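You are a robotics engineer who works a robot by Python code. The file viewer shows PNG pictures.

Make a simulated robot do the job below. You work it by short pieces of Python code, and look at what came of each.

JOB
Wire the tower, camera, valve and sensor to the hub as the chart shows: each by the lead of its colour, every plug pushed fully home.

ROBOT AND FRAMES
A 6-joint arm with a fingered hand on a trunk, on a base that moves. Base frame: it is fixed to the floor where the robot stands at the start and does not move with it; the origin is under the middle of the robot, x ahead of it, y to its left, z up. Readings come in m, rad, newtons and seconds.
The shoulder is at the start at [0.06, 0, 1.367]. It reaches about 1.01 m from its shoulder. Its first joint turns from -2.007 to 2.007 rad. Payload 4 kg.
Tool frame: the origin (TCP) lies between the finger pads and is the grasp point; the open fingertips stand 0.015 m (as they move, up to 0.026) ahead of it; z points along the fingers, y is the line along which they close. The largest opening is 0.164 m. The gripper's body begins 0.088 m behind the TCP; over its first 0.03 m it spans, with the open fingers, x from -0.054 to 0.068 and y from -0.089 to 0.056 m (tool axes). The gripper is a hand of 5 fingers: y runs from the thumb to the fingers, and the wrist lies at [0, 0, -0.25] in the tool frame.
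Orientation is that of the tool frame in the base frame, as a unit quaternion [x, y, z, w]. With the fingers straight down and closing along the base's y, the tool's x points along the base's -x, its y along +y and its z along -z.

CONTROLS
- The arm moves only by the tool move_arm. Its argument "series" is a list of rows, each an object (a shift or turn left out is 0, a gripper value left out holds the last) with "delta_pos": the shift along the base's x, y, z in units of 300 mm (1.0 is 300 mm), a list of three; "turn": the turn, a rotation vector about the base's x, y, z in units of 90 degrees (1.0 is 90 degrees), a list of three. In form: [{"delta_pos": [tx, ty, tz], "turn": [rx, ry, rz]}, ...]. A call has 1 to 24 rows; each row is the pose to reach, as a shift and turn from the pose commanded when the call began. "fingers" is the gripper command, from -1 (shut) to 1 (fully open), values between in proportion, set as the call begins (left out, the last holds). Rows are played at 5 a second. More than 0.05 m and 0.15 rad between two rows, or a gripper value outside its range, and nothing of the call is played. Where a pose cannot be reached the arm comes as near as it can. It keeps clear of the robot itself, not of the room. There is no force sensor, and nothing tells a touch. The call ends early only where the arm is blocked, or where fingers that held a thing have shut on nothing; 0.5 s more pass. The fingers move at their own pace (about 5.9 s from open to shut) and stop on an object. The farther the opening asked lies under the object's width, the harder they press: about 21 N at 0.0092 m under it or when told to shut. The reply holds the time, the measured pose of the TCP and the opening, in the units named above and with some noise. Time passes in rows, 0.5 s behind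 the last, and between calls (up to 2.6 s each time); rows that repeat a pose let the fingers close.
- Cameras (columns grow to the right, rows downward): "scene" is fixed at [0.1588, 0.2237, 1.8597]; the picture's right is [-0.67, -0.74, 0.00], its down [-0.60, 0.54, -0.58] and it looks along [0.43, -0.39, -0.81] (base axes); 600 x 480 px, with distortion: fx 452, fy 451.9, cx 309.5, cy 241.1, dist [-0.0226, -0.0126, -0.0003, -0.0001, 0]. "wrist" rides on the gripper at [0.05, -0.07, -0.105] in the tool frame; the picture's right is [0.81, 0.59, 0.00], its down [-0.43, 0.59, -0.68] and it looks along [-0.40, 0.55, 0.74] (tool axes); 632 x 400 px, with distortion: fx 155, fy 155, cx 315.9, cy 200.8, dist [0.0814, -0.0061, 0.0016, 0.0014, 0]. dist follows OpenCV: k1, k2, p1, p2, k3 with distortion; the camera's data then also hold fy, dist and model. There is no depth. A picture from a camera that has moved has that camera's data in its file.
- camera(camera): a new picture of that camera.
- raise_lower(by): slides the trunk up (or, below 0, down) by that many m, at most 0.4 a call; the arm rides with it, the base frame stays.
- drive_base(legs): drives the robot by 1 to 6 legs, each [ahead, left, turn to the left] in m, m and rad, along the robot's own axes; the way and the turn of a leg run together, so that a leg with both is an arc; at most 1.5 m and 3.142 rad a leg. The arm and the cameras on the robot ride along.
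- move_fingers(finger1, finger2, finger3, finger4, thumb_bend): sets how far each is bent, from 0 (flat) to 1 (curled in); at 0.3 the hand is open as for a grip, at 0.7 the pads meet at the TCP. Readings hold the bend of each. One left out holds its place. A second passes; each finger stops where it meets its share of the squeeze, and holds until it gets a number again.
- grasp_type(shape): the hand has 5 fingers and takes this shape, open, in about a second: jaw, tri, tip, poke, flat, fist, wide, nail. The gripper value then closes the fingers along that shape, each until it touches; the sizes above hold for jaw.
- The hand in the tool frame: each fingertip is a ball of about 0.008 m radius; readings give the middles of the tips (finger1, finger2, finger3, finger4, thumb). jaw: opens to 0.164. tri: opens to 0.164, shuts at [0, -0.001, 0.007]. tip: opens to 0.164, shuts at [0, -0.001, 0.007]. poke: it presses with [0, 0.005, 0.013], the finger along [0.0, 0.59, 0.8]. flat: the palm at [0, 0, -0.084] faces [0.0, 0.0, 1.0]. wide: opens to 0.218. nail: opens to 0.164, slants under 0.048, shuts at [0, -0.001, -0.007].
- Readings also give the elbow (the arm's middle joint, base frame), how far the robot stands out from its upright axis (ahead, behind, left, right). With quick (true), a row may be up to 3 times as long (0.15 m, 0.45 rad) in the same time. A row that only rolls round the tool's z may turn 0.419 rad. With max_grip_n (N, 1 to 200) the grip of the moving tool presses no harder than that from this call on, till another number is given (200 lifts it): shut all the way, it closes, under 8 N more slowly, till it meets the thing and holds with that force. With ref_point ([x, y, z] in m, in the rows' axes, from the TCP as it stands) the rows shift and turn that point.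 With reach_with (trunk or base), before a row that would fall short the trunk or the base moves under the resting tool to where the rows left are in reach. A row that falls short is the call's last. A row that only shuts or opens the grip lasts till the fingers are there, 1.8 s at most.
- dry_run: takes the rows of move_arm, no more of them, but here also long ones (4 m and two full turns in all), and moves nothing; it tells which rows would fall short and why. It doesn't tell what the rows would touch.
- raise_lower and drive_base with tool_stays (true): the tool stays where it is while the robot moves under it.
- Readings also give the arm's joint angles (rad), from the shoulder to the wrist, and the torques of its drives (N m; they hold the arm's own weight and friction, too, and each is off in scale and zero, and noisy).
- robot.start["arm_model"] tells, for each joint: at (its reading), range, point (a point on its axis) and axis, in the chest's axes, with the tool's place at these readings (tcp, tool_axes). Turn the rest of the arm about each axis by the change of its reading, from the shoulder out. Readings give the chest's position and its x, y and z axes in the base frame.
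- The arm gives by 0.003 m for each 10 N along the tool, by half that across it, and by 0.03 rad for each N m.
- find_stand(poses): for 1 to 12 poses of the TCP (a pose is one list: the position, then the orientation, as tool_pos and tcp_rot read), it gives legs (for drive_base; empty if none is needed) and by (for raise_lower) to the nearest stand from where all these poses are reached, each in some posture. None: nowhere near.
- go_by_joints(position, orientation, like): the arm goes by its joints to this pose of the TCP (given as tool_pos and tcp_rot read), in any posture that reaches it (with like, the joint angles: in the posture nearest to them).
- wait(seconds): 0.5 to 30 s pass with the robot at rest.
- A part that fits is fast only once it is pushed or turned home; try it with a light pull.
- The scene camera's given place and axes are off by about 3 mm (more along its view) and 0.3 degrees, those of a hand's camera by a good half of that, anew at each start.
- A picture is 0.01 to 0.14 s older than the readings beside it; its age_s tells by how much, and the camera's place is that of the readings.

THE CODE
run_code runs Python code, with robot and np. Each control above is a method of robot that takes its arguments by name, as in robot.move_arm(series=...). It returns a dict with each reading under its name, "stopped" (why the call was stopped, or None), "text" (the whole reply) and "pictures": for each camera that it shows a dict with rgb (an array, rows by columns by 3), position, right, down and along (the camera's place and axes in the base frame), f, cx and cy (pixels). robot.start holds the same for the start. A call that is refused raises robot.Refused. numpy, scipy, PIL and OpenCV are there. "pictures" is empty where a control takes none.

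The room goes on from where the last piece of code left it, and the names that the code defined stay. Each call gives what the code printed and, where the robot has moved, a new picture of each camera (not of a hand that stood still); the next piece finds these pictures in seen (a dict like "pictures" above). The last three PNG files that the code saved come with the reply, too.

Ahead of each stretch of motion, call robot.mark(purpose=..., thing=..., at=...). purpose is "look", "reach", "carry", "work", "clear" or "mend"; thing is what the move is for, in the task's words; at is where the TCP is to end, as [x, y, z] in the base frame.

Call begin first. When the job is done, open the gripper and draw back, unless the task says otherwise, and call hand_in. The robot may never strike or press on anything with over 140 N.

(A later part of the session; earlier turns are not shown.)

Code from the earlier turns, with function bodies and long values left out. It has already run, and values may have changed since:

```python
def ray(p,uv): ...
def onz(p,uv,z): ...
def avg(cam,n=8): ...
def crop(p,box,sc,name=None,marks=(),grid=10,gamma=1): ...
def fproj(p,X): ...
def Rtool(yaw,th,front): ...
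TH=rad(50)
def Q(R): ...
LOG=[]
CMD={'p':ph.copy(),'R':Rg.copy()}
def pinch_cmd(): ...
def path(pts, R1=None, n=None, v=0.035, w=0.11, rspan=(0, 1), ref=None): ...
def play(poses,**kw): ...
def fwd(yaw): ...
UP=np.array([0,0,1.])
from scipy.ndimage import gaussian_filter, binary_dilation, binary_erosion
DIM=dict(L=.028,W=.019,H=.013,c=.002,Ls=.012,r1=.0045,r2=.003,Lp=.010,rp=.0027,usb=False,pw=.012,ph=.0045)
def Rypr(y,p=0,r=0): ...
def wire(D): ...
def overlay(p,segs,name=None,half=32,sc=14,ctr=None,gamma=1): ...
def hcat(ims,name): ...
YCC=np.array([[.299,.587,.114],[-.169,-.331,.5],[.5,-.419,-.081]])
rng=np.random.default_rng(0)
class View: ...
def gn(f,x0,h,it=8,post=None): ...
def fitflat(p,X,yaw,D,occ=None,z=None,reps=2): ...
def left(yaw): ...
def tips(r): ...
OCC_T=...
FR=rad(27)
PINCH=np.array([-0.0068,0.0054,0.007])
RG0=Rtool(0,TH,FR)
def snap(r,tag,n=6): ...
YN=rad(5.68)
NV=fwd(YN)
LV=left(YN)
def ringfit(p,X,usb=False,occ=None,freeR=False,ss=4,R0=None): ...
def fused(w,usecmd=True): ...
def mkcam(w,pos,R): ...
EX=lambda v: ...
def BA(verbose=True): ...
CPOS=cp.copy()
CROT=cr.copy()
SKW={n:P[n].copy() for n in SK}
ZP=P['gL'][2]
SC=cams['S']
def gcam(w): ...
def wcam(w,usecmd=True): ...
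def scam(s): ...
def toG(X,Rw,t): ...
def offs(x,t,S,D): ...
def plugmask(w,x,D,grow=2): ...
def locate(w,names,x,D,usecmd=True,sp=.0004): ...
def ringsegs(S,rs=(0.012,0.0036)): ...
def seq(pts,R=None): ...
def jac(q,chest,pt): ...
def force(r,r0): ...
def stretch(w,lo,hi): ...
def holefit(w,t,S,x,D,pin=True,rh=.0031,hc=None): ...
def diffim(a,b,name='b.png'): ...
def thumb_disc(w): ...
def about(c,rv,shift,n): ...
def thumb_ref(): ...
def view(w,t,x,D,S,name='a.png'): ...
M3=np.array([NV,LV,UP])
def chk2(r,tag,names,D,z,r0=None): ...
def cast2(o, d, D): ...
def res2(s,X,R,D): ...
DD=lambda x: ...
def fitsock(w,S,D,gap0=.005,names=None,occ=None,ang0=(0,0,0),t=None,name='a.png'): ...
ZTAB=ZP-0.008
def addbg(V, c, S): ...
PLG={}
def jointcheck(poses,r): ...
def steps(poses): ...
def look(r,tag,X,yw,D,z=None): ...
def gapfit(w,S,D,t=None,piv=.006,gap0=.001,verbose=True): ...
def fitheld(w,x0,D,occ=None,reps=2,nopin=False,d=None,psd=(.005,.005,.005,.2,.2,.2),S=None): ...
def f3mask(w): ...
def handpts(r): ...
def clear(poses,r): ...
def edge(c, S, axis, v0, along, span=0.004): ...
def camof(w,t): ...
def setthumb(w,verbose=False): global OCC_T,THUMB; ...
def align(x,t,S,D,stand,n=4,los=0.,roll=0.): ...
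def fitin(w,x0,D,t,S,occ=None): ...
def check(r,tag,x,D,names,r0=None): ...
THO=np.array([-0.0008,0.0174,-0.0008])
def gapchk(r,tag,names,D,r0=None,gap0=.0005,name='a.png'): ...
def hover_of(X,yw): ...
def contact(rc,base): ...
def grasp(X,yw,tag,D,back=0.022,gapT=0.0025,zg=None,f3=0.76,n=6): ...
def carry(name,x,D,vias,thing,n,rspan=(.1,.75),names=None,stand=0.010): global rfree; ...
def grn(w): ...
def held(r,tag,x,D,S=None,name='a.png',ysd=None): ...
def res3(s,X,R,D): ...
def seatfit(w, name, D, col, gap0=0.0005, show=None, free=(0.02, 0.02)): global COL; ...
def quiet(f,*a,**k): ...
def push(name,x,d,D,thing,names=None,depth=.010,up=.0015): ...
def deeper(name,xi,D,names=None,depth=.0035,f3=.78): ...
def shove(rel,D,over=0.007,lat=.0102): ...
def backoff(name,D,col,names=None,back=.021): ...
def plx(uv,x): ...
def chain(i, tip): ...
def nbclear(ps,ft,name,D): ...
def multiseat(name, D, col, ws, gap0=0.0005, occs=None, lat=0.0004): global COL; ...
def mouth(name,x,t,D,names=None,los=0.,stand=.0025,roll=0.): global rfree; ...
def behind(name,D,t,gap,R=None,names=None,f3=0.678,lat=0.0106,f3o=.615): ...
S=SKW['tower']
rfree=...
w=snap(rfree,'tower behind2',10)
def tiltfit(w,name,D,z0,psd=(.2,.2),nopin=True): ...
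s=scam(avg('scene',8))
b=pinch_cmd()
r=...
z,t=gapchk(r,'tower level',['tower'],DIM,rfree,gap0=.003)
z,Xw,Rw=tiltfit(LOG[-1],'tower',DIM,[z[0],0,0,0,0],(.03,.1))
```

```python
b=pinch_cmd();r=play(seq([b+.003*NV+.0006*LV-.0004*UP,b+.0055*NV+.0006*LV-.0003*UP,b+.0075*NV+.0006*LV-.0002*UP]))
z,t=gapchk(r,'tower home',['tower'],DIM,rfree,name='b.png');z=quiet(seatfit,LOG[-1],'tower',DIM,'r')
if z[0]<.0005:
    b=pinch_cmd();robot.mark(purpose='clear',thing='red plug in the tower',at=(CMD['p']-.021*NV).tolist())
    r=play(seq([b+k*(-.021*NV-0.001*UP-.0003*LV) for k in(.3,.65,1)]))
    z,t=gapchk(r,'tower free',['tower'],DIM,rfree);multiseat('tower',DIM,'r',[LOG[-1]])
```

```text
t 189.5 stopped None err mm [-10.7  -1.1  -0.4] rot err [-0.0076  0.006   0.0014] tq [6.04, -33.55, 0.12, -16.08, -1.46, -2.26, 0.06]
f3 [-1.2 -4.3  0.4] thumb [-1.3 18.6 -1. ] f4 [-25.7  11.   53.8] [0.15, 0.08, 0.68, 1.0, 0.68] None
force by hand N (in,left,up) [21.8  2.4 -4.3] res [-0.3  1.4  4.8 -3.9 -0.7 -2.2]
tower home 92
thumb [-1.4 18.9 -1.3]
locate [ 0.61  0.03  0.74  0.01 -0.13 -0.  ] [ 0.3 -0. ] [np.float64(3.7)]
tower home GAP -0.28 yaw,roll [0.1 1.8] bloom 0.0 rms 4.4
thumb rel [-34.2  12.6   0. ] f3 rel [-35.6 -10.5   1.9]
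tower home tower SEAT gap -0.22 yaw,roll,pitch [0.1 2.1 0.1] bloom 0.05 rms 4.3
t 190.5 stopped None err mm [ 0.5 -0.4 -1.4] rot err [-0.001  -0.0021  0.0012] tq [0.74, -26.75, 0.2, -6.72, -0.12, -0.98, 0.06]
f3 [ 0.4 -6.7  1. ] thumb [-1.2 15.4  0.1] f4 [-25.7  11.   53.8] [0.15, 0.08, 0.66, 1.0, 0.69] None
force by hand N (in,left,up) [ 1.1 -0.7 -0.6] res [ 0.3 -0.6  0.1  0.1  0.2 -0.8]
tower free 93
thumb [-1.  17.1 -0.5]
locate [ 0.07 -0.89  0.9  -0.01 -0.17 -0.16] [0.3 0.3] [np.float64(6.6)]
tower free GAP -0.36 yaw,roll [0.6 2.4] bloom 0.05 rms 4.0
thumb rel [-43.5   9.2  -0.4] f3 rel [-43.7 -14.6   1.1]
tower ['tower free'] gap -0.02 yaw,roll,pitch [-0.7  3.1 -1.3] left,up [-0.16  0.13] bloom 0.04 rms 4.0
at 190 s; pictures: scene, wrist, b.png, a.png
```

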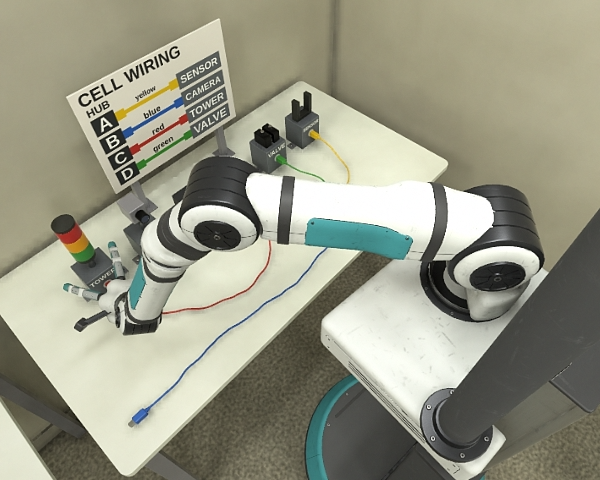

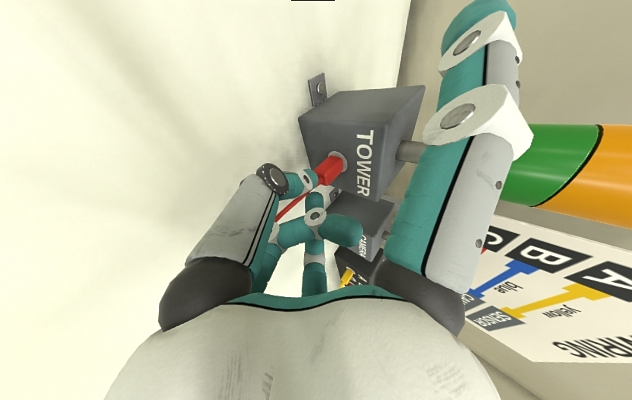

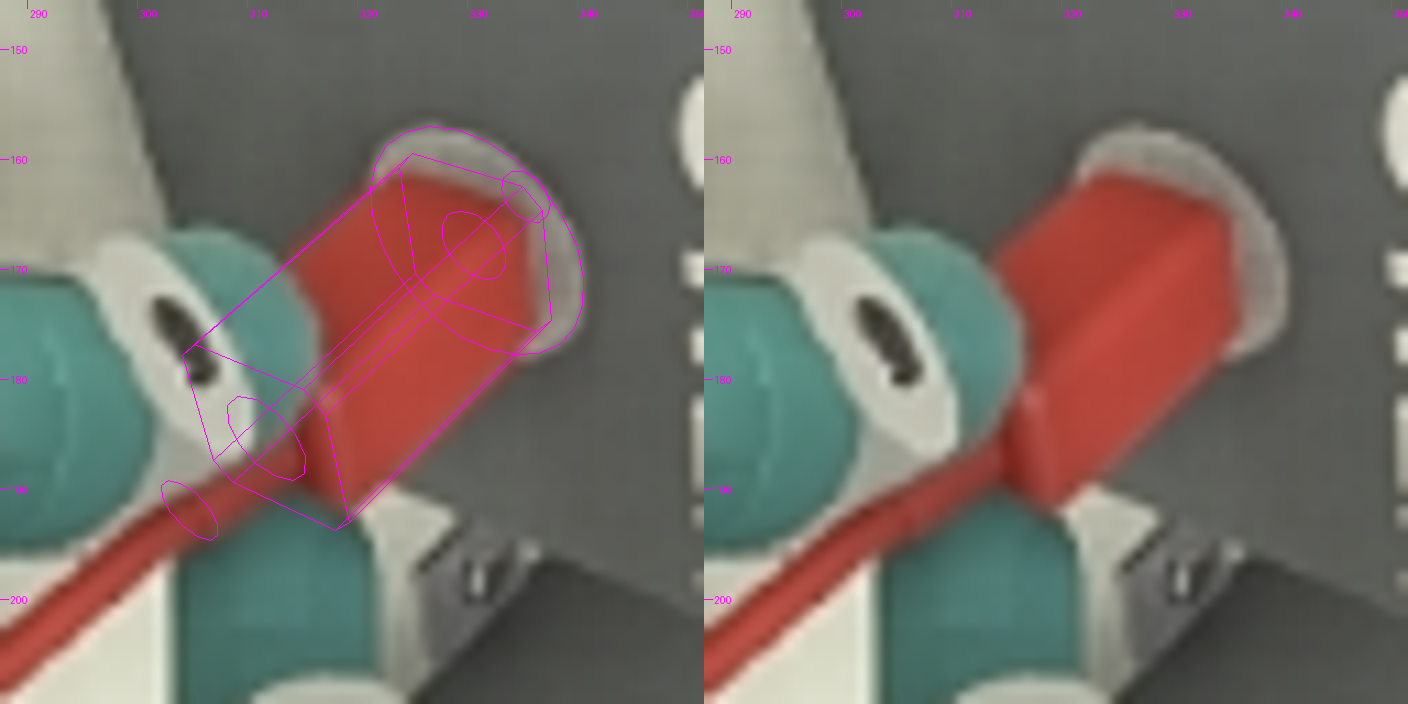

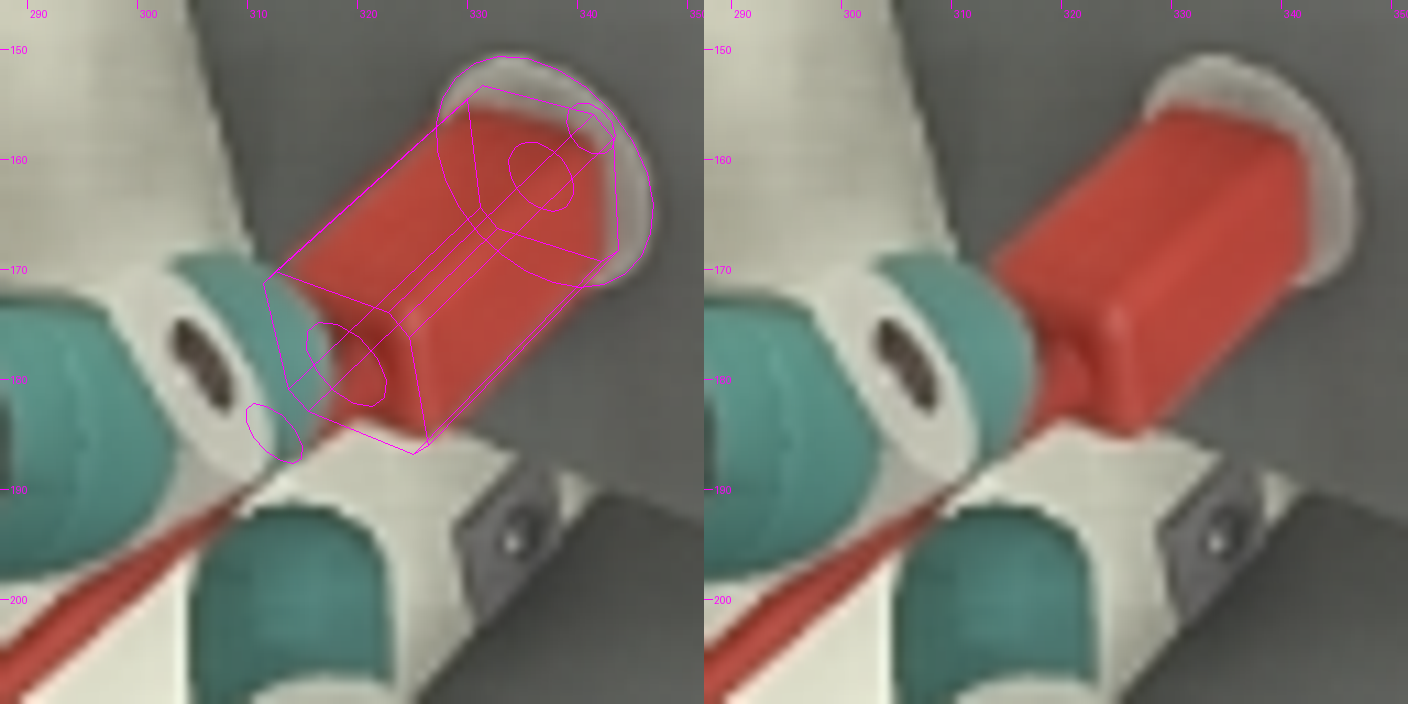

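```python
s=scam(avg('scene',12));COL='b'
hcat([crop(s,(118,395,158,435),14),crop(s,(332,210,362,240),14),crop(LOG[84],(398,78,430,110),14),crop(LOG[82],(388,84,420,116),14)],'a.png')
hcat([crop(LOG[65],(250,0,330,70),8,gamma=.8),crop(LOG[77],(285,100,330,150),12,gamma=.8),crop(LOG[59],(322,260,362,300),14,gamma=.8)],'b.png')
```

```text
at 190 s; pictures: a.png, b.png
```

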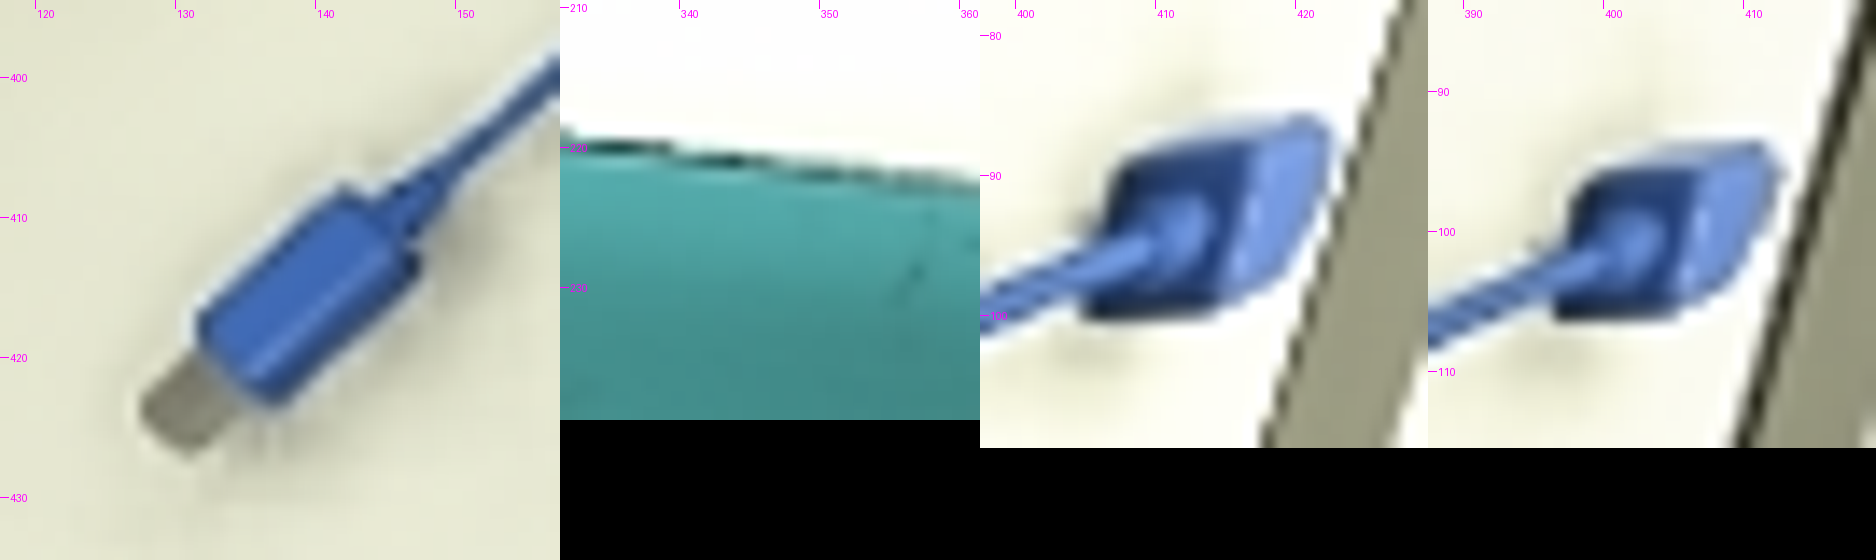

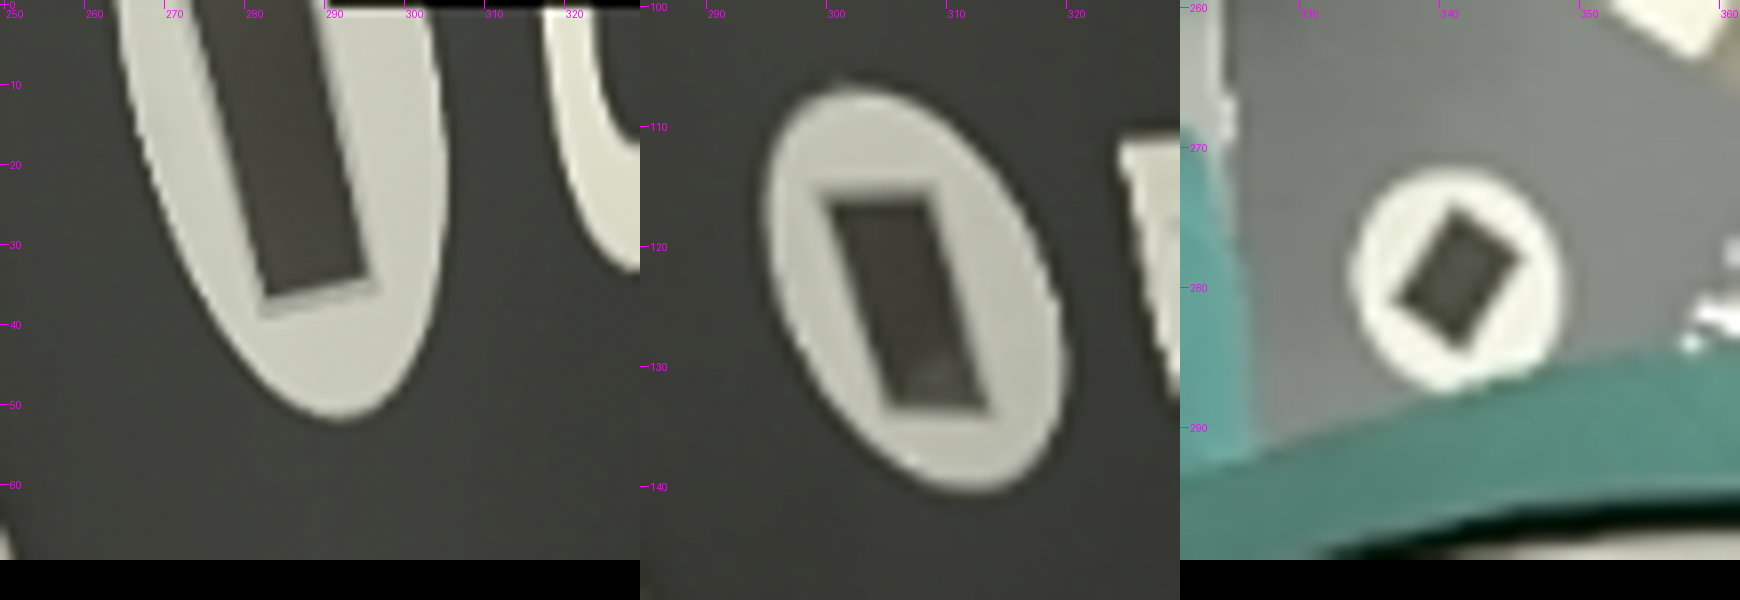

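```python
for i in (77,80,78):
    w_=LOG[i];c=camof(w_,w_['t']);SB=SKW['B'];ss=6
    uv0=fproj(c,SB);x0,y0=(uv0-22).astype(int);wd_=44
    U,V=np.meshgrid(x0-.5+(np.arange(wd_*ss)+.5)/ss,y0-.5+(np.arange(wd_*ss)+.5)/ss);d_=ray(c,np.stack([U,V],-1).reshape(-1,2)+rng.uniform(-.5,.5,(U.size,2))/ss);P=c['position']+d_*((SB-c['position'])@NV/(d_@NV))[:,None]-SB
    a=(P@LV).reshape(wd_*ss,-1);b_=P[:,2].reshape(wd_*ss,-1);m=np.hypot(a,b_)[ss//2::ss,ss//2::ss]<.0145;y=(w_['rgb'][y0:y0+wd_,x0:x0+wd_]@YCC[0])[m]
    def ff(x):
        aa=a-x[0];bb=b_-x[1];a2=aa+x[5]*bb-x[6];b2=bb-x[5]*aa-x[7]
        Bm=np.stack([np.hypot(aa,bb)<x[2],(abs(a2)<x[3]/2)&(abs(b2)<x[4]/2)],-1).reshape(wd_,ss,wd_,ss,2).mean((1,3));A_=np.c_[np.ones(len(y)),gaussian_filter(Bm,(.45,.45,0))[m]];return A_@np.linalg.lstsq(A_,y,rcond=None)[0]-y
    x,e,sd=gn(ff,[0,0,.012,.0132,.009,0,0,0],[2e-4]*5+[.02,2e-4,2e-4],it=14);print(i,(x*1000).round(2),e)
DB={**DIM,'usb':True,'L':.034,'W':.018,'H':.014,'Lp':.012,'pw':.012,'ph':.008,'rr':.003,'Ls':.011,'r1':.0044,'r2':.003}
X0=onz(s,(134.3,420.5),ZTAB+.008);y0_=np.radians(95)
X0,y0_,e=fitflat(s,X0,y0_,DB,None,ZTAB+.007,reps=3);print(X0,np.degrees(y0_),e)
cams=[s]+[wcam(LOG[i],False) for i in(82,83,84)]
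keys=['L','W','H','Lp','pw','ph','rr','Ls','r1'];z=np.r_[X0[:2],y0_,[DB[k] for k in keys],np.zeros(6)];z0=z.copy()
def mk(z,j):
    D_={**DB,**dict(zip(keys,z[3:12]))};X=np.r_[z[:2],ZTAB+D_['H']/2]
    if j: X=X+z[10+2*j]*np.array([1,0,0])+z[11+2*j]*UP
    return X,Rypr(z[2]),D_
for rep in range(3):
    Vs=[View(c,*mk(z,j),None,ss=6,grow=3) for j,c in enumerate(cams)]
    z,e,sd=gn(lambda z:np.concatenate([V.res(*mk(z,j)) for j,V in enumerate(Vs)]+[(z-z0)[3:]*15/np.r_[[.004]*5,.0005,.001,.002,.001,[.001]*6]]),z,np.r_[3e-4,3e-4,.015,[4e-4]*9,[3e-4]*6],post=lambda:[V.reweight() for V in Vs])
    print(z[:2],np.degrees(z[2]),dict(zip(keys,(z[3:12]*1000).round(2))),(z[12:]*1000).round(1),e)
hcat([overlay(c,mk(z,j)[0]+wire(mk(z,j)[2])@Rypr(z[2]).T,half=18,sc=14) for j,c in enumerate(cams[:3])],'a.png')
```

```text
77 [ 0.04  0.13 12.08 13.4   9.42 -9.09 -0.23 -0.37] 7.387897217374597
80 [ 0.04  0.05 12.1  13.37  9.47 -7.57 -0.22 -0.29] 7.710615822130955
78 [ 0.02  0.11 12.07 13.27  9.42 -1.44 -0.19 -0.2 ] 7.3919731069999575
[0.5899 0.3359 0.8678] 96.1391188500192 6.478504093025539
[0.59   0.3352] 95.33527434901332 {'L': np.float64(29.54), 'W': np.float64(15.45), 'H': np.float64(14.66), 'Lp': np.float64(12.68), 'pw': np.float64(8.94), 'ph': np.float64(9.94), 'rr': np.float64(2.32), 'Ls': np.float64(11.23), 'r1': np.float64(4.65)} [-0.1  0.2  0.2  0.8 -0.1  0.8] 5.7973015144708855
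[0.5901 0.3352] 95.30213005347173 {'L': np.float64(29.29), 'W': np.float64(15.51), 'H': np.float64(14.63), 'Lp': np.float64(12.68), 'pw': np.float64(8.92), 'ph': np.float64(9.57), 'rr': np.float64(2.32), 'Ls': np.float64(11.22), 'r1': np.float64(4.63)} [-0.1  0.   0.1  0.7 -0.1  0.7] 7.015376346348652
[0.5901 0.3352] 95.30340856866495 {'L': np.float64(29.44), 'W': np.float64(15.57), 'H': np.float64(14.7), 'Lp': np.float64(12.65), 'pw': np.float64(8.59), 'ph': np.float64(10.13), 'rr': np.float64(2.42), 'Ls': np.float64(10.32), 'r1': np.float64(4.68)} [-0.1 -0.   0.2  0.6 -0.1  0.6] 6.482518537369521
at 190 s; pictures: a.png
```

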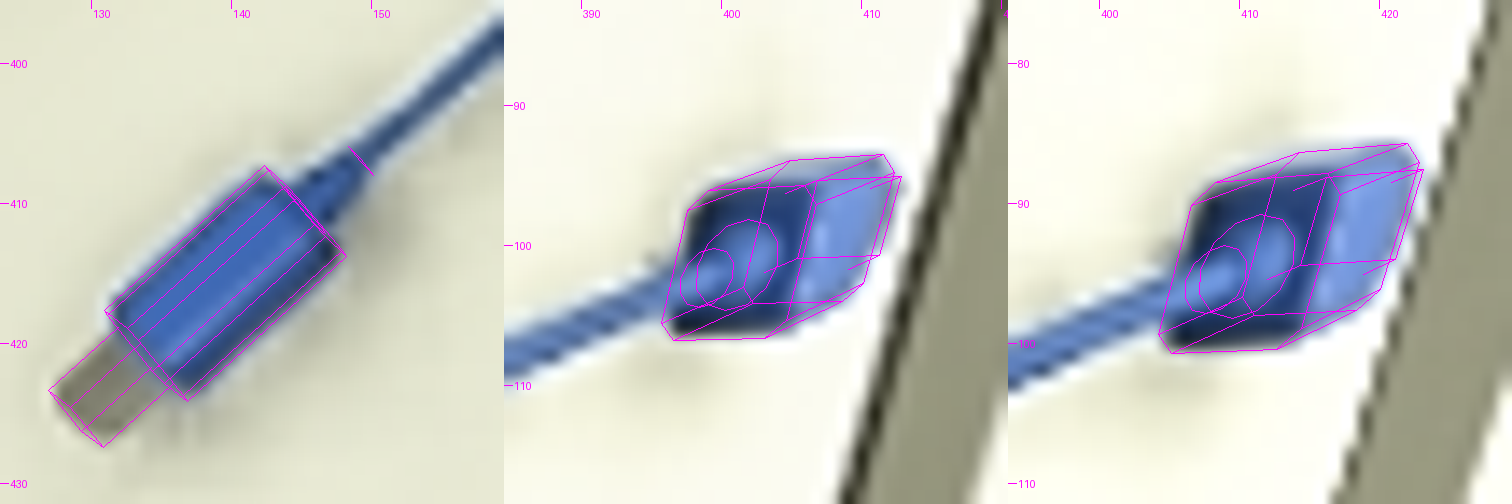

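```python
DB={**DIM,'usb':True,'Lp':.0125,'pw':.012,'ph':.008}
XbL=np.r_[z[:2],ZP];ybL=z[2];ims=[]
XbR=onz(SC,(350.2,221.7),ZP);ybR=np.radians(-81)
for cam_,Xc,yc in((s,XbL,ybL),(SC,XbR,ybR)):
    for pw,ph in((.012,.008),(.008,.012),(.012,.0045)):
        D_={**DB,'pw':pw,'ph':ph};X_,y_,e=fitflat(cam_,Xc,yc,D_,None,ZP,reps=3);print(pw,ph,X_,np.degrees(y_),e)
        if ph>.005: ims.append(overlay(cam_,X_+wire(D_)@Rypr(y_).T,half=12,sc=18,ctr=fproj(cam_,X_)))
    u=fproj(cam_,X_).round();ims.append(crop(cam_,(u[0]-12,u[1]-12,u[0]+12,u[1]+12),18,gamma=1.6))
hcat(ims[:3],'a.png');hcat(ims[3:],'b.png')
for i,w_ in enumerate(LOG):
    for nm,Xc in(('bL',XbL),('bR',XbR)):
        dd=Xc-w_['position']
        if dd@w_['along']>0.02 and np.linalg.norm(dd)<.33:
            u=fproj(w_,Xc)
            if 0<u[0]<632 and 0<u[1]<400: print(i,w_['tag'],nm,u.round(),np.linalg.norm(dd).round(2))
```

```text
0.012 0.008 [0.5894 0.3354 0.8688] 96.66854335958828 5.06551178931208
0.008 0.012 [0.5898 0.3354 0.8688] 95.59297700535605 4.872839550934305
0.012 0.0045 [0.5896 0.3353 0.8688] 96.12516549489845 4.956920406518869
0.012 0.008 [ 0.6611 -0.3817  0.8688] -84.92407495122158 5.1206861906540375
0.008 0.012 [ 0.6614 -0.3812  0.8688] -83.86755917015672 4.535860442270755
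0.012 0.0045 [ 0.6615 -0.3819  0.8688] -84.08897362860625 5.44454249437619
at 190 s; pictures: a.png, b.png
```

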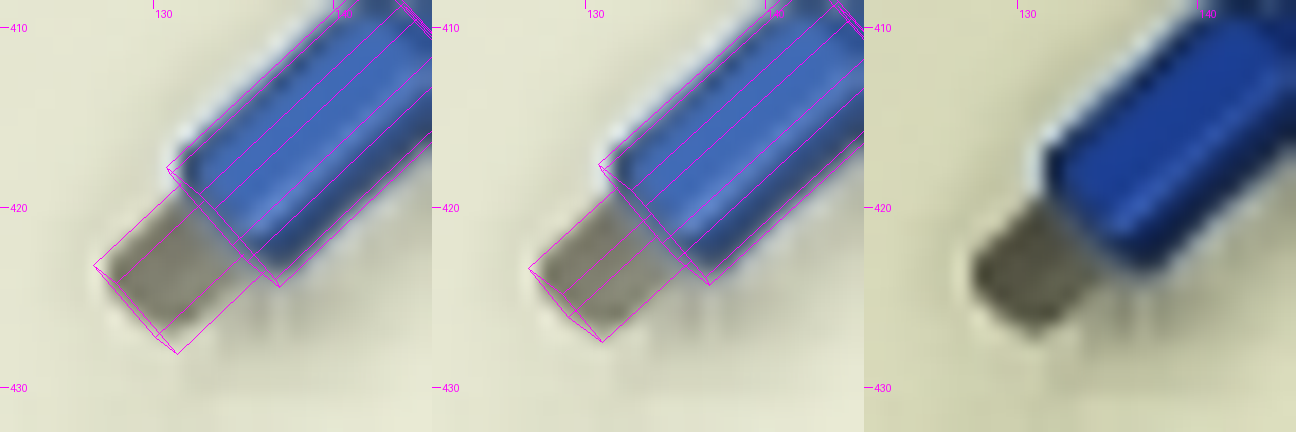

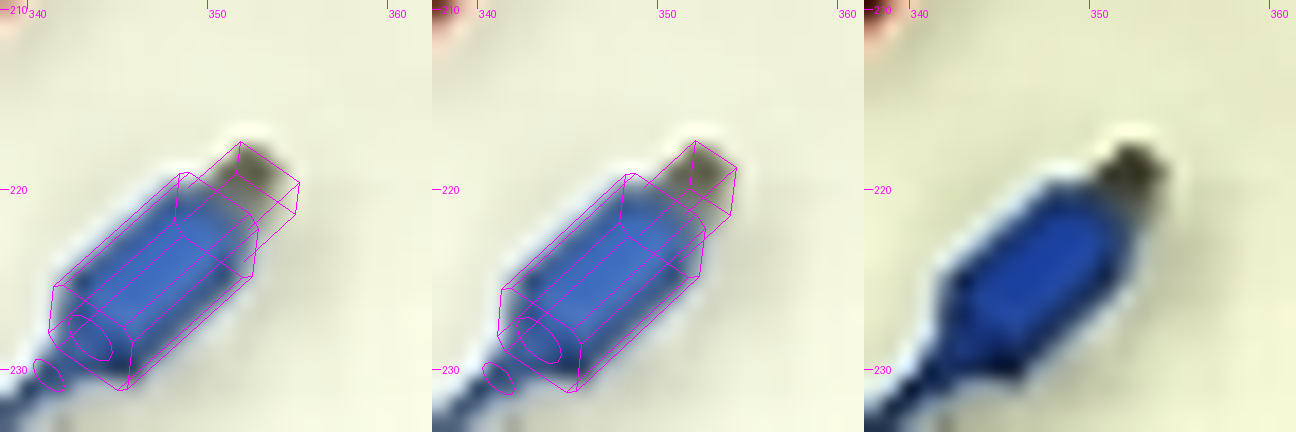

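```python
X,yw,e=fitflat(s,XbL,ybL,DB,None,ZP,reps=2);yw=np.radians(95.5);PLG['bL']=(X,yw)
b=pinch_cmd();h=hover_of(X,yw)
ps=path([b-0.006*NV+0.004*LV+0.003*UP,b-0.028*NV+0.004*LV+0.03*UP,np.array([0.72,0.225,0.94]),np.array([0.625,0.26,0.915]),h],Rtool(yw,TH,FR),n=22,rspan=(.06,.97));steps(ps);jointcheck(ps,r);clear(ps,r)
for k,(p_,R_) in enumerate(ps):
    c=mkcam(LOG[-1],p_+R_@CPOS,R_@CROT);P=X+.008*fwd(yw);dd=P-c['position']
    if dd@c['along']>0.02: u=fproj(c,P);print(k,u.round(),round(np.linalg.norm(dd),3),'px per 12mm wide',np.linalg.norm(fproj(c,P+.012*left(yw))-u).round(1),'view',(Rypr(yw).T@dd/np.linalg.norm(dd)).round(2))
```

```text
22 rows; max step 0.02 0.10207051359276409
q min [-0.8   1.07  1.36 -1.07 -0.8   0.51  0.  ] max [-0.69  1.31  1.96  1.21 -0.58  1.27  0.  ] step [0.02 0.05 0.08 0.16 0.03 0.1  0.  ]
clearance [(('f2', 'lamp'), 15), (('f2d', 'lamp'), 24), (('f1', 'tower'), 38), (('f1d', 'tower'), 42)]
8 [-1000. -1000.] 0.19 px per 12mm wide 0.0 view [ 0.51  0.23 -0.83]
9 [-1000. -1000.] 0.189 px per 12mm wide 0.0 view [ 0.54  0.11 -0.83]
10 [-1000. -1000.] 0.191 px per 12mm wide 0.0 view [ 0.57  0.   -0.82]
11 [ 180. -125.] 0.194 px per 12mm wide 65.2 view [ 0.59 -0.09 -0.8 ]
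12 [242. -39.] 0.197 px per 12mm wide 40.0 view [ 0.61 -0.18 -0.77]
13 [277.  17.] 0.199 px per 12mm wide 26.4 view [ 0.62 -0.25 -0.74]
14 [297.  57.] 0.2 px per 12mm wide 19.1 view [ 0.63 -0.32 -0.71]
15 [310.  86.] 0.202 px per 12mm wide 15.0 view [ 0.64 -0.37 -0.68]
16 [317. 109.] 0.203 px per 12mm wide 12.5 view [ 0.64 -0.41 -0.65]
17 [322. 128.] 0.202 px per 12mm wide 11.0 view [ 0.65 -0.44 -0.62]
18 [324. 143.] 0.201 px per 12mm wide 10.0 view [ 0.65 -0.46 -0.6 ]
19 [326. 156.] 0.198 px per 12mm wide 9.4 view [ 0.65 -0.49 -0.58]
20 [326. 167.] 0.195 px per 12mm wide 9.1 view [ 0.65 -0.51 -0.56]
21 [327. 173.] 0.192 px per 12mm wide 8.8 view [ 0.63 -0.54 -0.55]
at 190 s; pictures: none, as the robot has not moved
```

```python
robot.mark(purpose='reach',thing='left plug of the blue lead',at=ps[-1][0].tolist())
r=robot.move_fingers(finger3=0.598)
r=play(ps[:15]);w=snap(r,'bL way',8);setthumb(w);c=wcam(w);ims=[]
for pw,ph in((.012,.008),(.008,.012)):
    D_={**DB,'pw':pw,'ph':ph};X_,y_,e=fitflat(c,X,yw,D_,OCC_T,ZP,reps=3);print(pw,ph,X_,np.degrees(y_),e)
    ims.append(overlay(c,X_+wire(D_)@Rypr(y_).T,half=30,sc=10,ctr=fproj(c,X_)))
u=fproj(c,X_).round();ims.append(crop(c,(u[0]-30,u[1]-30,u[0]+30,u[1]+30),10));hcat(ims,'a.png')
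```

```text
t 195.1 stopped None err mm [ 0.3 -0.5  0.3] rot err [ 0.0023 -0.0017 -0.0029] tq [0.16, -22.41, 0.07, -3.42, 0.11, -1.08, 0.07]
bL way 94
thumb [-0.7 17.1 -0.8]
0.012 0.008 [0.5893 0.3355 0.8688] 95.34656713127359 5.87789780120978
0.008 0.012 [0.5894 0.3355 0.8688] 95.16380632662762 5.579835209109856
at 195 s; pictures: scene, wrist, a.png
```

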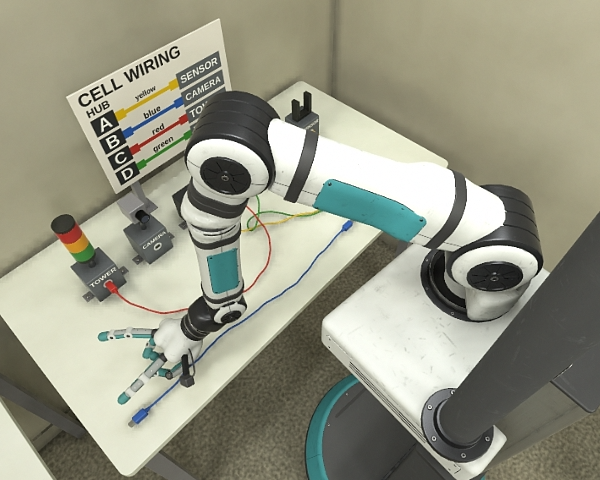

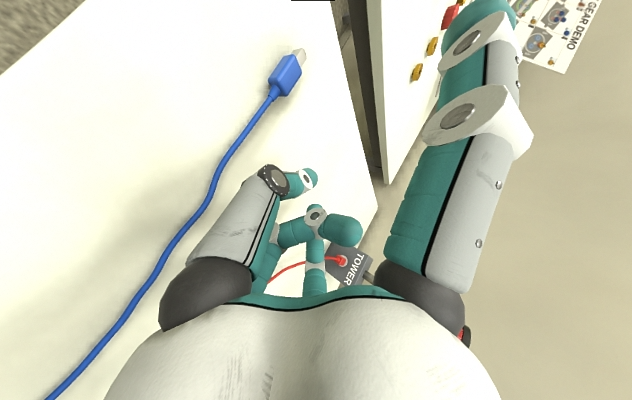

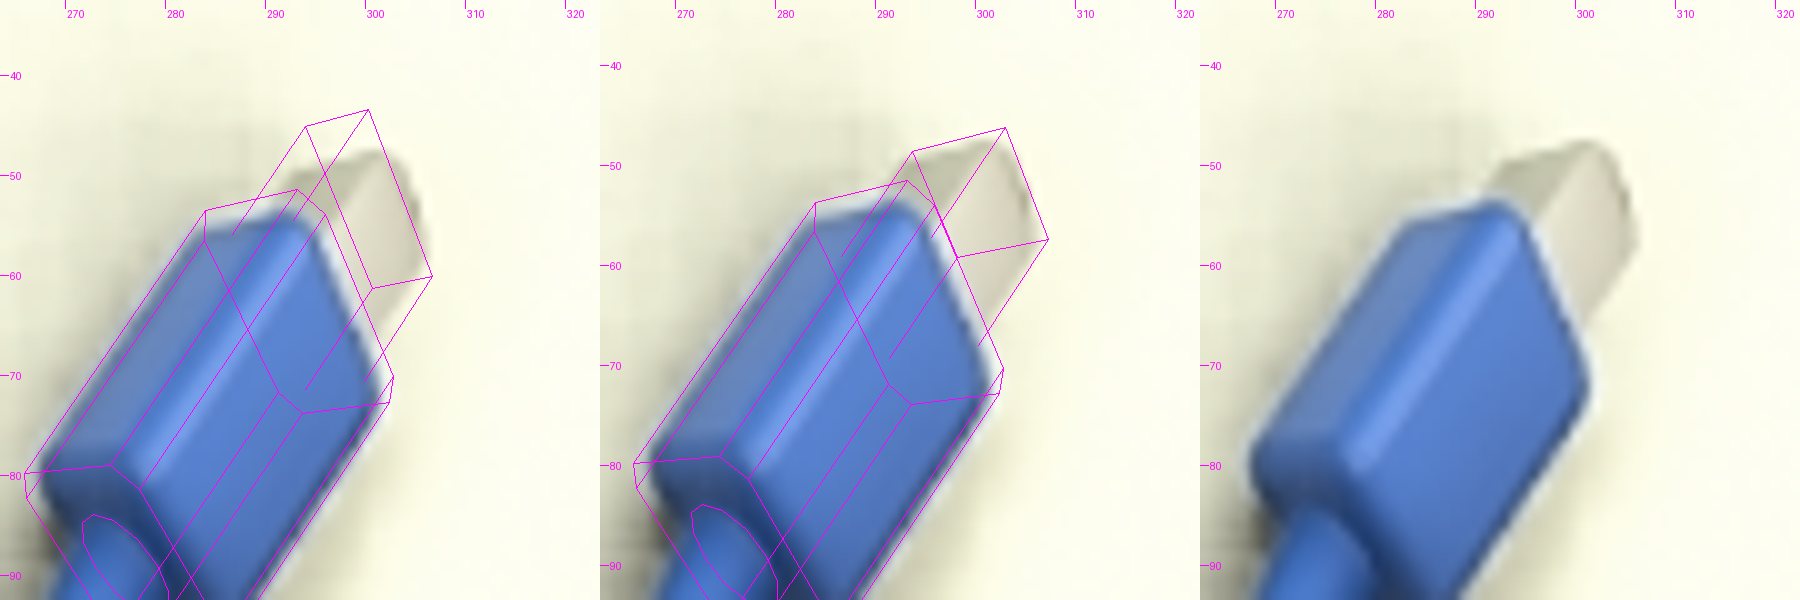

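```python
def slot(c,SB,half=14):
    ss=6;uv0=fproj(c,SB);x0,y0=(uv0-half).astype(int);wd_=2*half
    U,V=np.meshgrid(x0-.5+(np.arange(wd_*ss)+.5)/ss,y0-.5+(np.arange(wd_*ss)+.5)/ss);d_=ray(c,np.stack([U,V],-1).reshape(-1,2)+rng.uniform(-.5,.5,(U.size,2))/ss);P=c['position']+d_*((SB-c['position'])@NV/(d_@NV))[:,None]-SB
    a=(P@LV).reshape(wd_*ss,-1);b_=P[:,2].reshape(wd_*ss,-1);m=np.hypot(a,b_)[ss//2::ss,ss//2::ss]<.0145;y=(c['rgb'][y0:y0+wd_,x0:x0+wd_]@YCC[0])[m]
    def ff(x):
        aa=a-x[0];bb=b_-x[1];a2=aa+x[5]*bb;b2=bb-x[5]*aa
        Bm=np.stack([np.hypot(aa,bb)<x[2],(abs(a2)<x[3]/2)&(abs(b2)<x[4]/2)],-1).reshape(wd_,ss,wd_,ss,2).mean((1,3));A_=np.c_[np.ones(len(y)),gaussian_filter(Bm,(.45,.45,0))[m]];return A_@np.linalg.lstsq(A_,y,rcond=None)[0]-y
    x,e,sd=gn(ff,[0,0,.012,.011,.011,0],[4e-4]*5+[.03],it=14);print('slot',(x*1000).round(2),e)
slot(wcam(LOG[59]),SKW['camera']);slot(SC,SKW['camera'],9);slot(SC,SKW['B'],9)
keys=['L','W','H','Lp','pw','ph'];DE={**DB,'pw':.008,'ph':.012};z=np.r_[X_[:2],y_,[DE[k] for k in keys],0,0];z0=z.copy();cams=[c,s]
def mk(z,j):
    D_={**DE,**dict(zip(keys,z[3:9]))};return np.r_[z[:2]+j*z[9:11],ZP],Rypr(z[2]),D_
for rep in range(3):
    Vs=[View(c_,*mk(z,j),None,ss=5,grow=3) for j,c_ in enumerate(cams)]
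    z,e,sd=gn(lambda z:np.concatenate([V.res(*mk(z,j)) for j,V in enumerate(Vs)]+[(z-z0)[3:]*15/np.r_[[.0003]*3,[.003]*3,.001,.001]]),z,np.r_[3e-4,3e-4,.015,[4e-4]*6,[3e-4]*2],post=lambda:[V.reweight() for V in Vs])
    print(z[:2],np.degrees(z[2]),dict(zip(keys,(z[3:9]*1000).round(2))),(z[9:]*1000).round(1),e)
X,yw=X_,y_;multiseat('tower',DIM,'r',[LOG[93]]);setthumb(LOG[-1]);tips(r)
```

```text
slot [ 0.24 -0.17 11.97 13.41  9.57 -3.1 ] 13.236186066431147
slot [ 0.04 -0.11 11.96 13.81  9.18 -9.57] 9.04813752212537
slot [  0.09  -0.04  11.78  13.09   9.41 -51.75] 12.269894733497205
[0.5892 0.3355] 95.42930717278479 {'L': np.float64(30.11), 'W': np.float64(15.52), 'H': np.float64(16.21), 'Lp': np.float64(11.65), 'pw': np.float64(7.45), 'ph': np.float64(12.72)} [0.4 0.2] 5.286739269267086
[0.5892 0.3354] 95.4897578054456 {'L': np.float64(30.05), 'W': np.float64(15.51), 'H': np.float64(16.26), 'Lp': np.float64(11.72), 'pw': np.float64(7.45), 'ph': np.float64(12.61)} [0.4 0.2] 5.310848726208681
[0.5892 0.3355] 95.53187348422733 {'L': np.float64(29.98), 'W': np.float64(15.48), 'H': np.float64(16.34), 'Lp': np.float64(11.66), 'pw': np.float64(7.41), 'ph': np.float64(12.8)} [0.5 0.1] 5.260327180100378
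tower ['tower free'] gap -0.17 yaw,roll,pitch [-0.5  2.5 -0.8] left,up [-0.26  0.12] bloom 0.04 rms 4.1
thumb [-0.7 17.1 -0.8]
f3 [ -1.  -23.1  -0.3] thumb [-0.9 16.8 -0.6] f4 [-25.7  11.   53.8] [0.15, 0.08, 0.59, 1.0, 0.69] None
at 195 s; pictures: none, as the robot has not moved
```

```python
DB={**DIM,'usb':True,'Lp':.012,'pw':.012,'ph':.008};DE={**DB,'pw':.008,'ph':.012}
ref=PINCH+RG0.T@THO
def rollpt(x,z,sgn=1): P=X-.017*fwd(yw)+sgn*(.0079+x/1000)*left(yw);P[2]=ZTAB+z/1000;return P
R1=Rtool(yw,TH,FR)
r=robot.move_fingers(finger3=0.675)
ps=path([rollpt(-4,40)-.01*fwd(yw),rollpt(-4,28)],R1,n=8,rspan=(0,.8),ref=ref);steps(ps)
robot.mark(purpose='reach',thing='left plug of the blue lead',at=ps[-1][0].tolist())
r=play(ps);tips(r);rfree=r
X,yw=look(r,'bL above',X,yw,DE);t=fused(LOG[-1],False);q=t[0]+t[1]@thumb_ref()-X;print('thumb rel plug',np.round([q@fwd(yw),q@left(yw),q[2]+ZP-ZTAB],4)*1000)
```

```text
8 rows; max step 0.015 0.08519403500105559
t 198.2 stopped None err mm [-0.2 -0.4 -0. ] rot err [ 0.0002  0.0021 -0.0038] tq [0.26, -24.36, 0.19, -3.91, 0.35, -1.09, 0.01]
f3 [ 0.8 -6.3  1. ] thumb [-0.9 16.8 -0.6] f4 [-25.7  11.   53.8] [0.15, 0.08, 0.67, 1.0, 0.69] None
bL above 95
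thumb [-0.7 17.1 -0.8]
[0.5895 0.3353 0.8688] 94.64865797059619 5.1852040034652545 moved [ 0.2 -0.2  0. ]
thumb rel plug [-17.2   3.8  27. ]
at 198 s; pictures: scene, wrist, a.png
```

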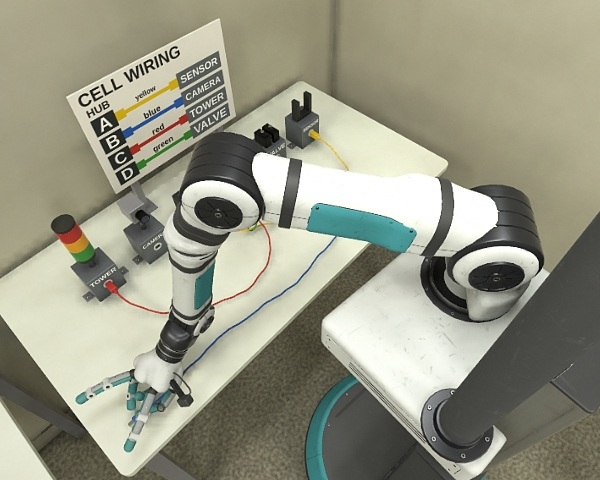

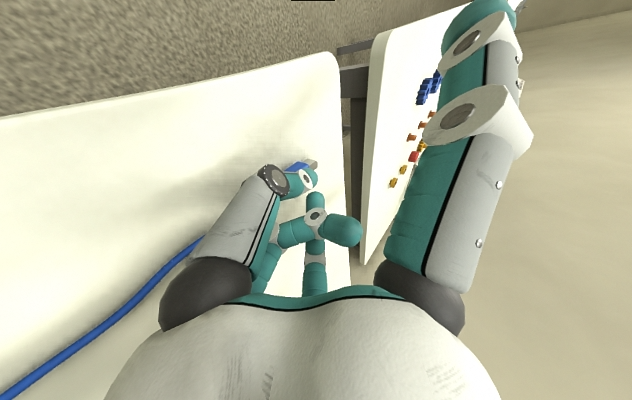

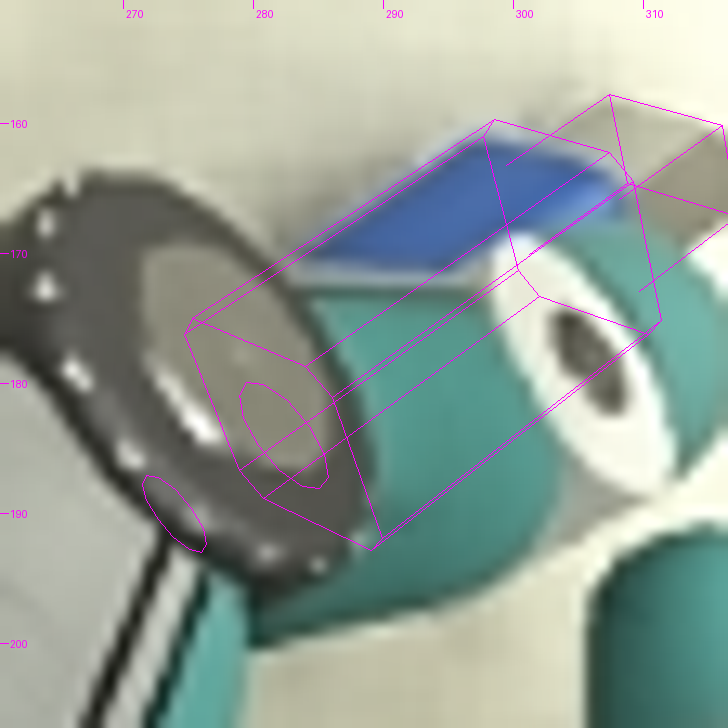

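```python
yw=np.radians(95.2)
pts=[rollpt(x_,z_) for x_,z_ in((-4,23.4),(-3.6,22.4),(0,22.6),(5,22.6),(10,22.1),(15,21.4),(21,22.4),(27,23.2),(33,23.4))]+[rollpt(37,28)-.015*fwd(yw)]
ps=[(p_-R1@ref,R1) for p_ in pts];robot.mark(purpose='work',thing='roll the blue plug a quarter turn so that its pin lies level',at=ps[-1][0].tolist())
r=play(ps);tips(r)
w=snap(r,'bL rolled');setthumb(w);c=wcam(w);ims=[]
for D_,dy in((DB,.016),(DE,.002)):
    try:
        X_,y_,e=fitflat(c,X+dy*left(yw),yw,D_,OCC_T,ZP,reps=3);print(X_,np.degrees(y_),e);ims.append(overlay(c,X_+wire(D_)@Rypr(y_).T,half=30,sc=10,ctr=(308,180)))
        if D_ is DB: Xn,yn=X_,y_
    except Exception as ex: print(ex)
hcat(ims+[crop(c,(278,150,338,210),10)],'a.png')
```

```text
t 200.7 stopped None err mm [-0.8 -1.  -1.1] rot err [ 0.0013  0.002  -0.0058] tq [-0.85, -23.47, 0.25, -3.48, 0.06, -0.89, 0.13]
f3 [-0.  -6.6  0.3] thumb [-0.9 16.8 -0.6] f4 [-25.7  11.   53.8] [0.15, 0.08, 0.67, 1.0, 0.69] None
bL rolled 96
thumb [-0.8 17.  -0.6]
[0.5675 0.3335 0.8688] 102.1089162563189 8.800917987465917
[0.5824 0.3278 0.8688] 76.4274391915204 11.153913746957924
at 201 s; pictures: scene, wrist, a.png
```

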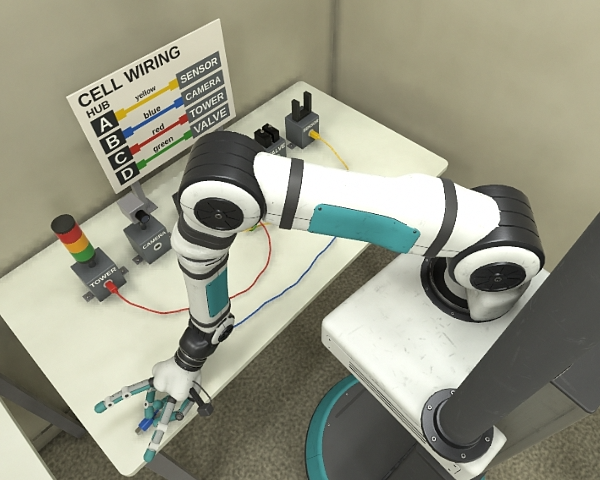

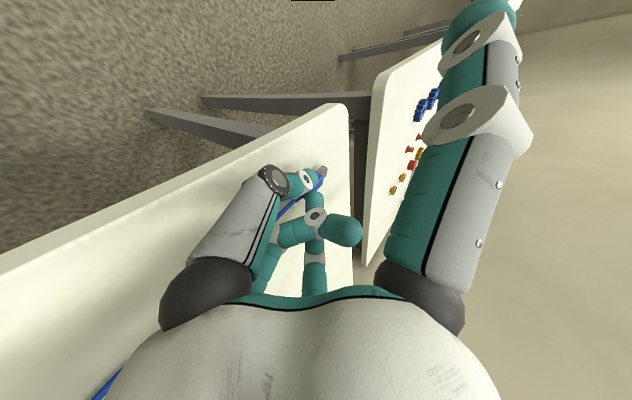

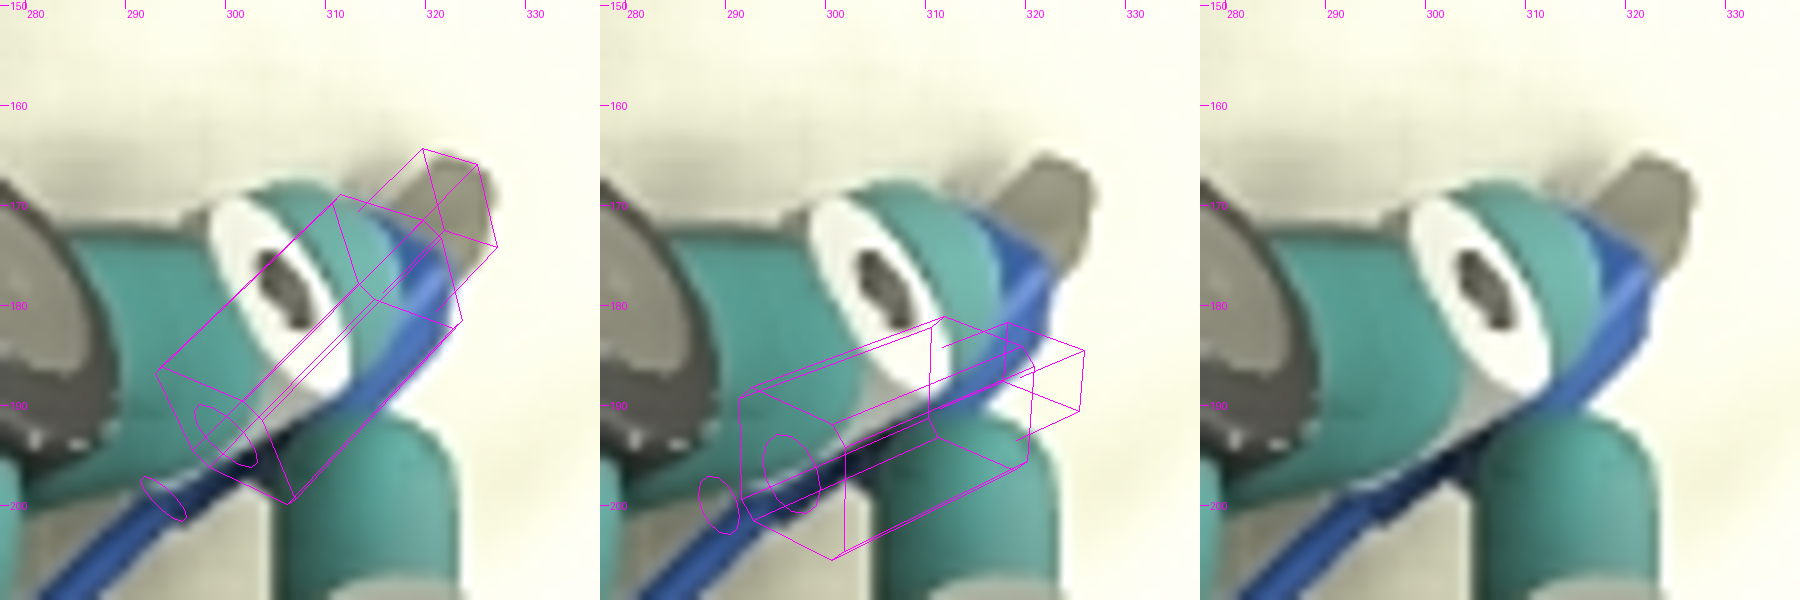

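```python
r=robot.move_fingers(finger3=0.598);tips(r)
w=snap(r,'bL rolled2',8);setthumb(w);c=wcam(w);s=scam(avg('scene',8));ims=[]
def rollfit(c,X,yw,D,roll,occ):
    z=np.r_[X[:2],yw,roll]
    def world(z): a=z[3];return np.r_[z[:2],ZP-.0047+.0047*(abs(np.cos(a))+abs(np.sin(a)))],Rypr(z[2],0,a)
    for rep in range(3):
        V=View(c,*world(z),D,occ);z,e,sd=gn(lambda z:V.res(*world(z),D),z,[3e-4,3e-4,.015,.04],post=V.reweight)
    print(z[:2],np.degrees(z[2:]).round(1),round(e,2));return world(z)+(z,)
for roll in(0,np.pi/2):
    X_,R_,z=rollfit(c,Xn,yn,DB,roll,OCC_T|(f3mask(w)>0));ims.append(overlay(c,X_+wire(DB)@R_.T,half=24,sc=12,ctr=(310,180)))
hcat(ims+[crop(c,(286,156,334,204),12)],'a.png');crop(s,(120,400,170,445),14,'b.png')
```

```text
f3 [ -0.4 -20.   -1.6] thumb [-0.9 16.8 -0.6] f4 [-25.7  11.   53.8] [0.15, 0.08, 0.6, 1.0, 0.69] None
bL rolled2 97
thumb [-0.8 17.  -0.6]
[0.5763 0.3351] [ 99.1 -22. ] 5.84
[0.576  0.3351] [99.9 65.9] 5.28
at 203 s; pictures: scene, wrist, a.png, b.png
```

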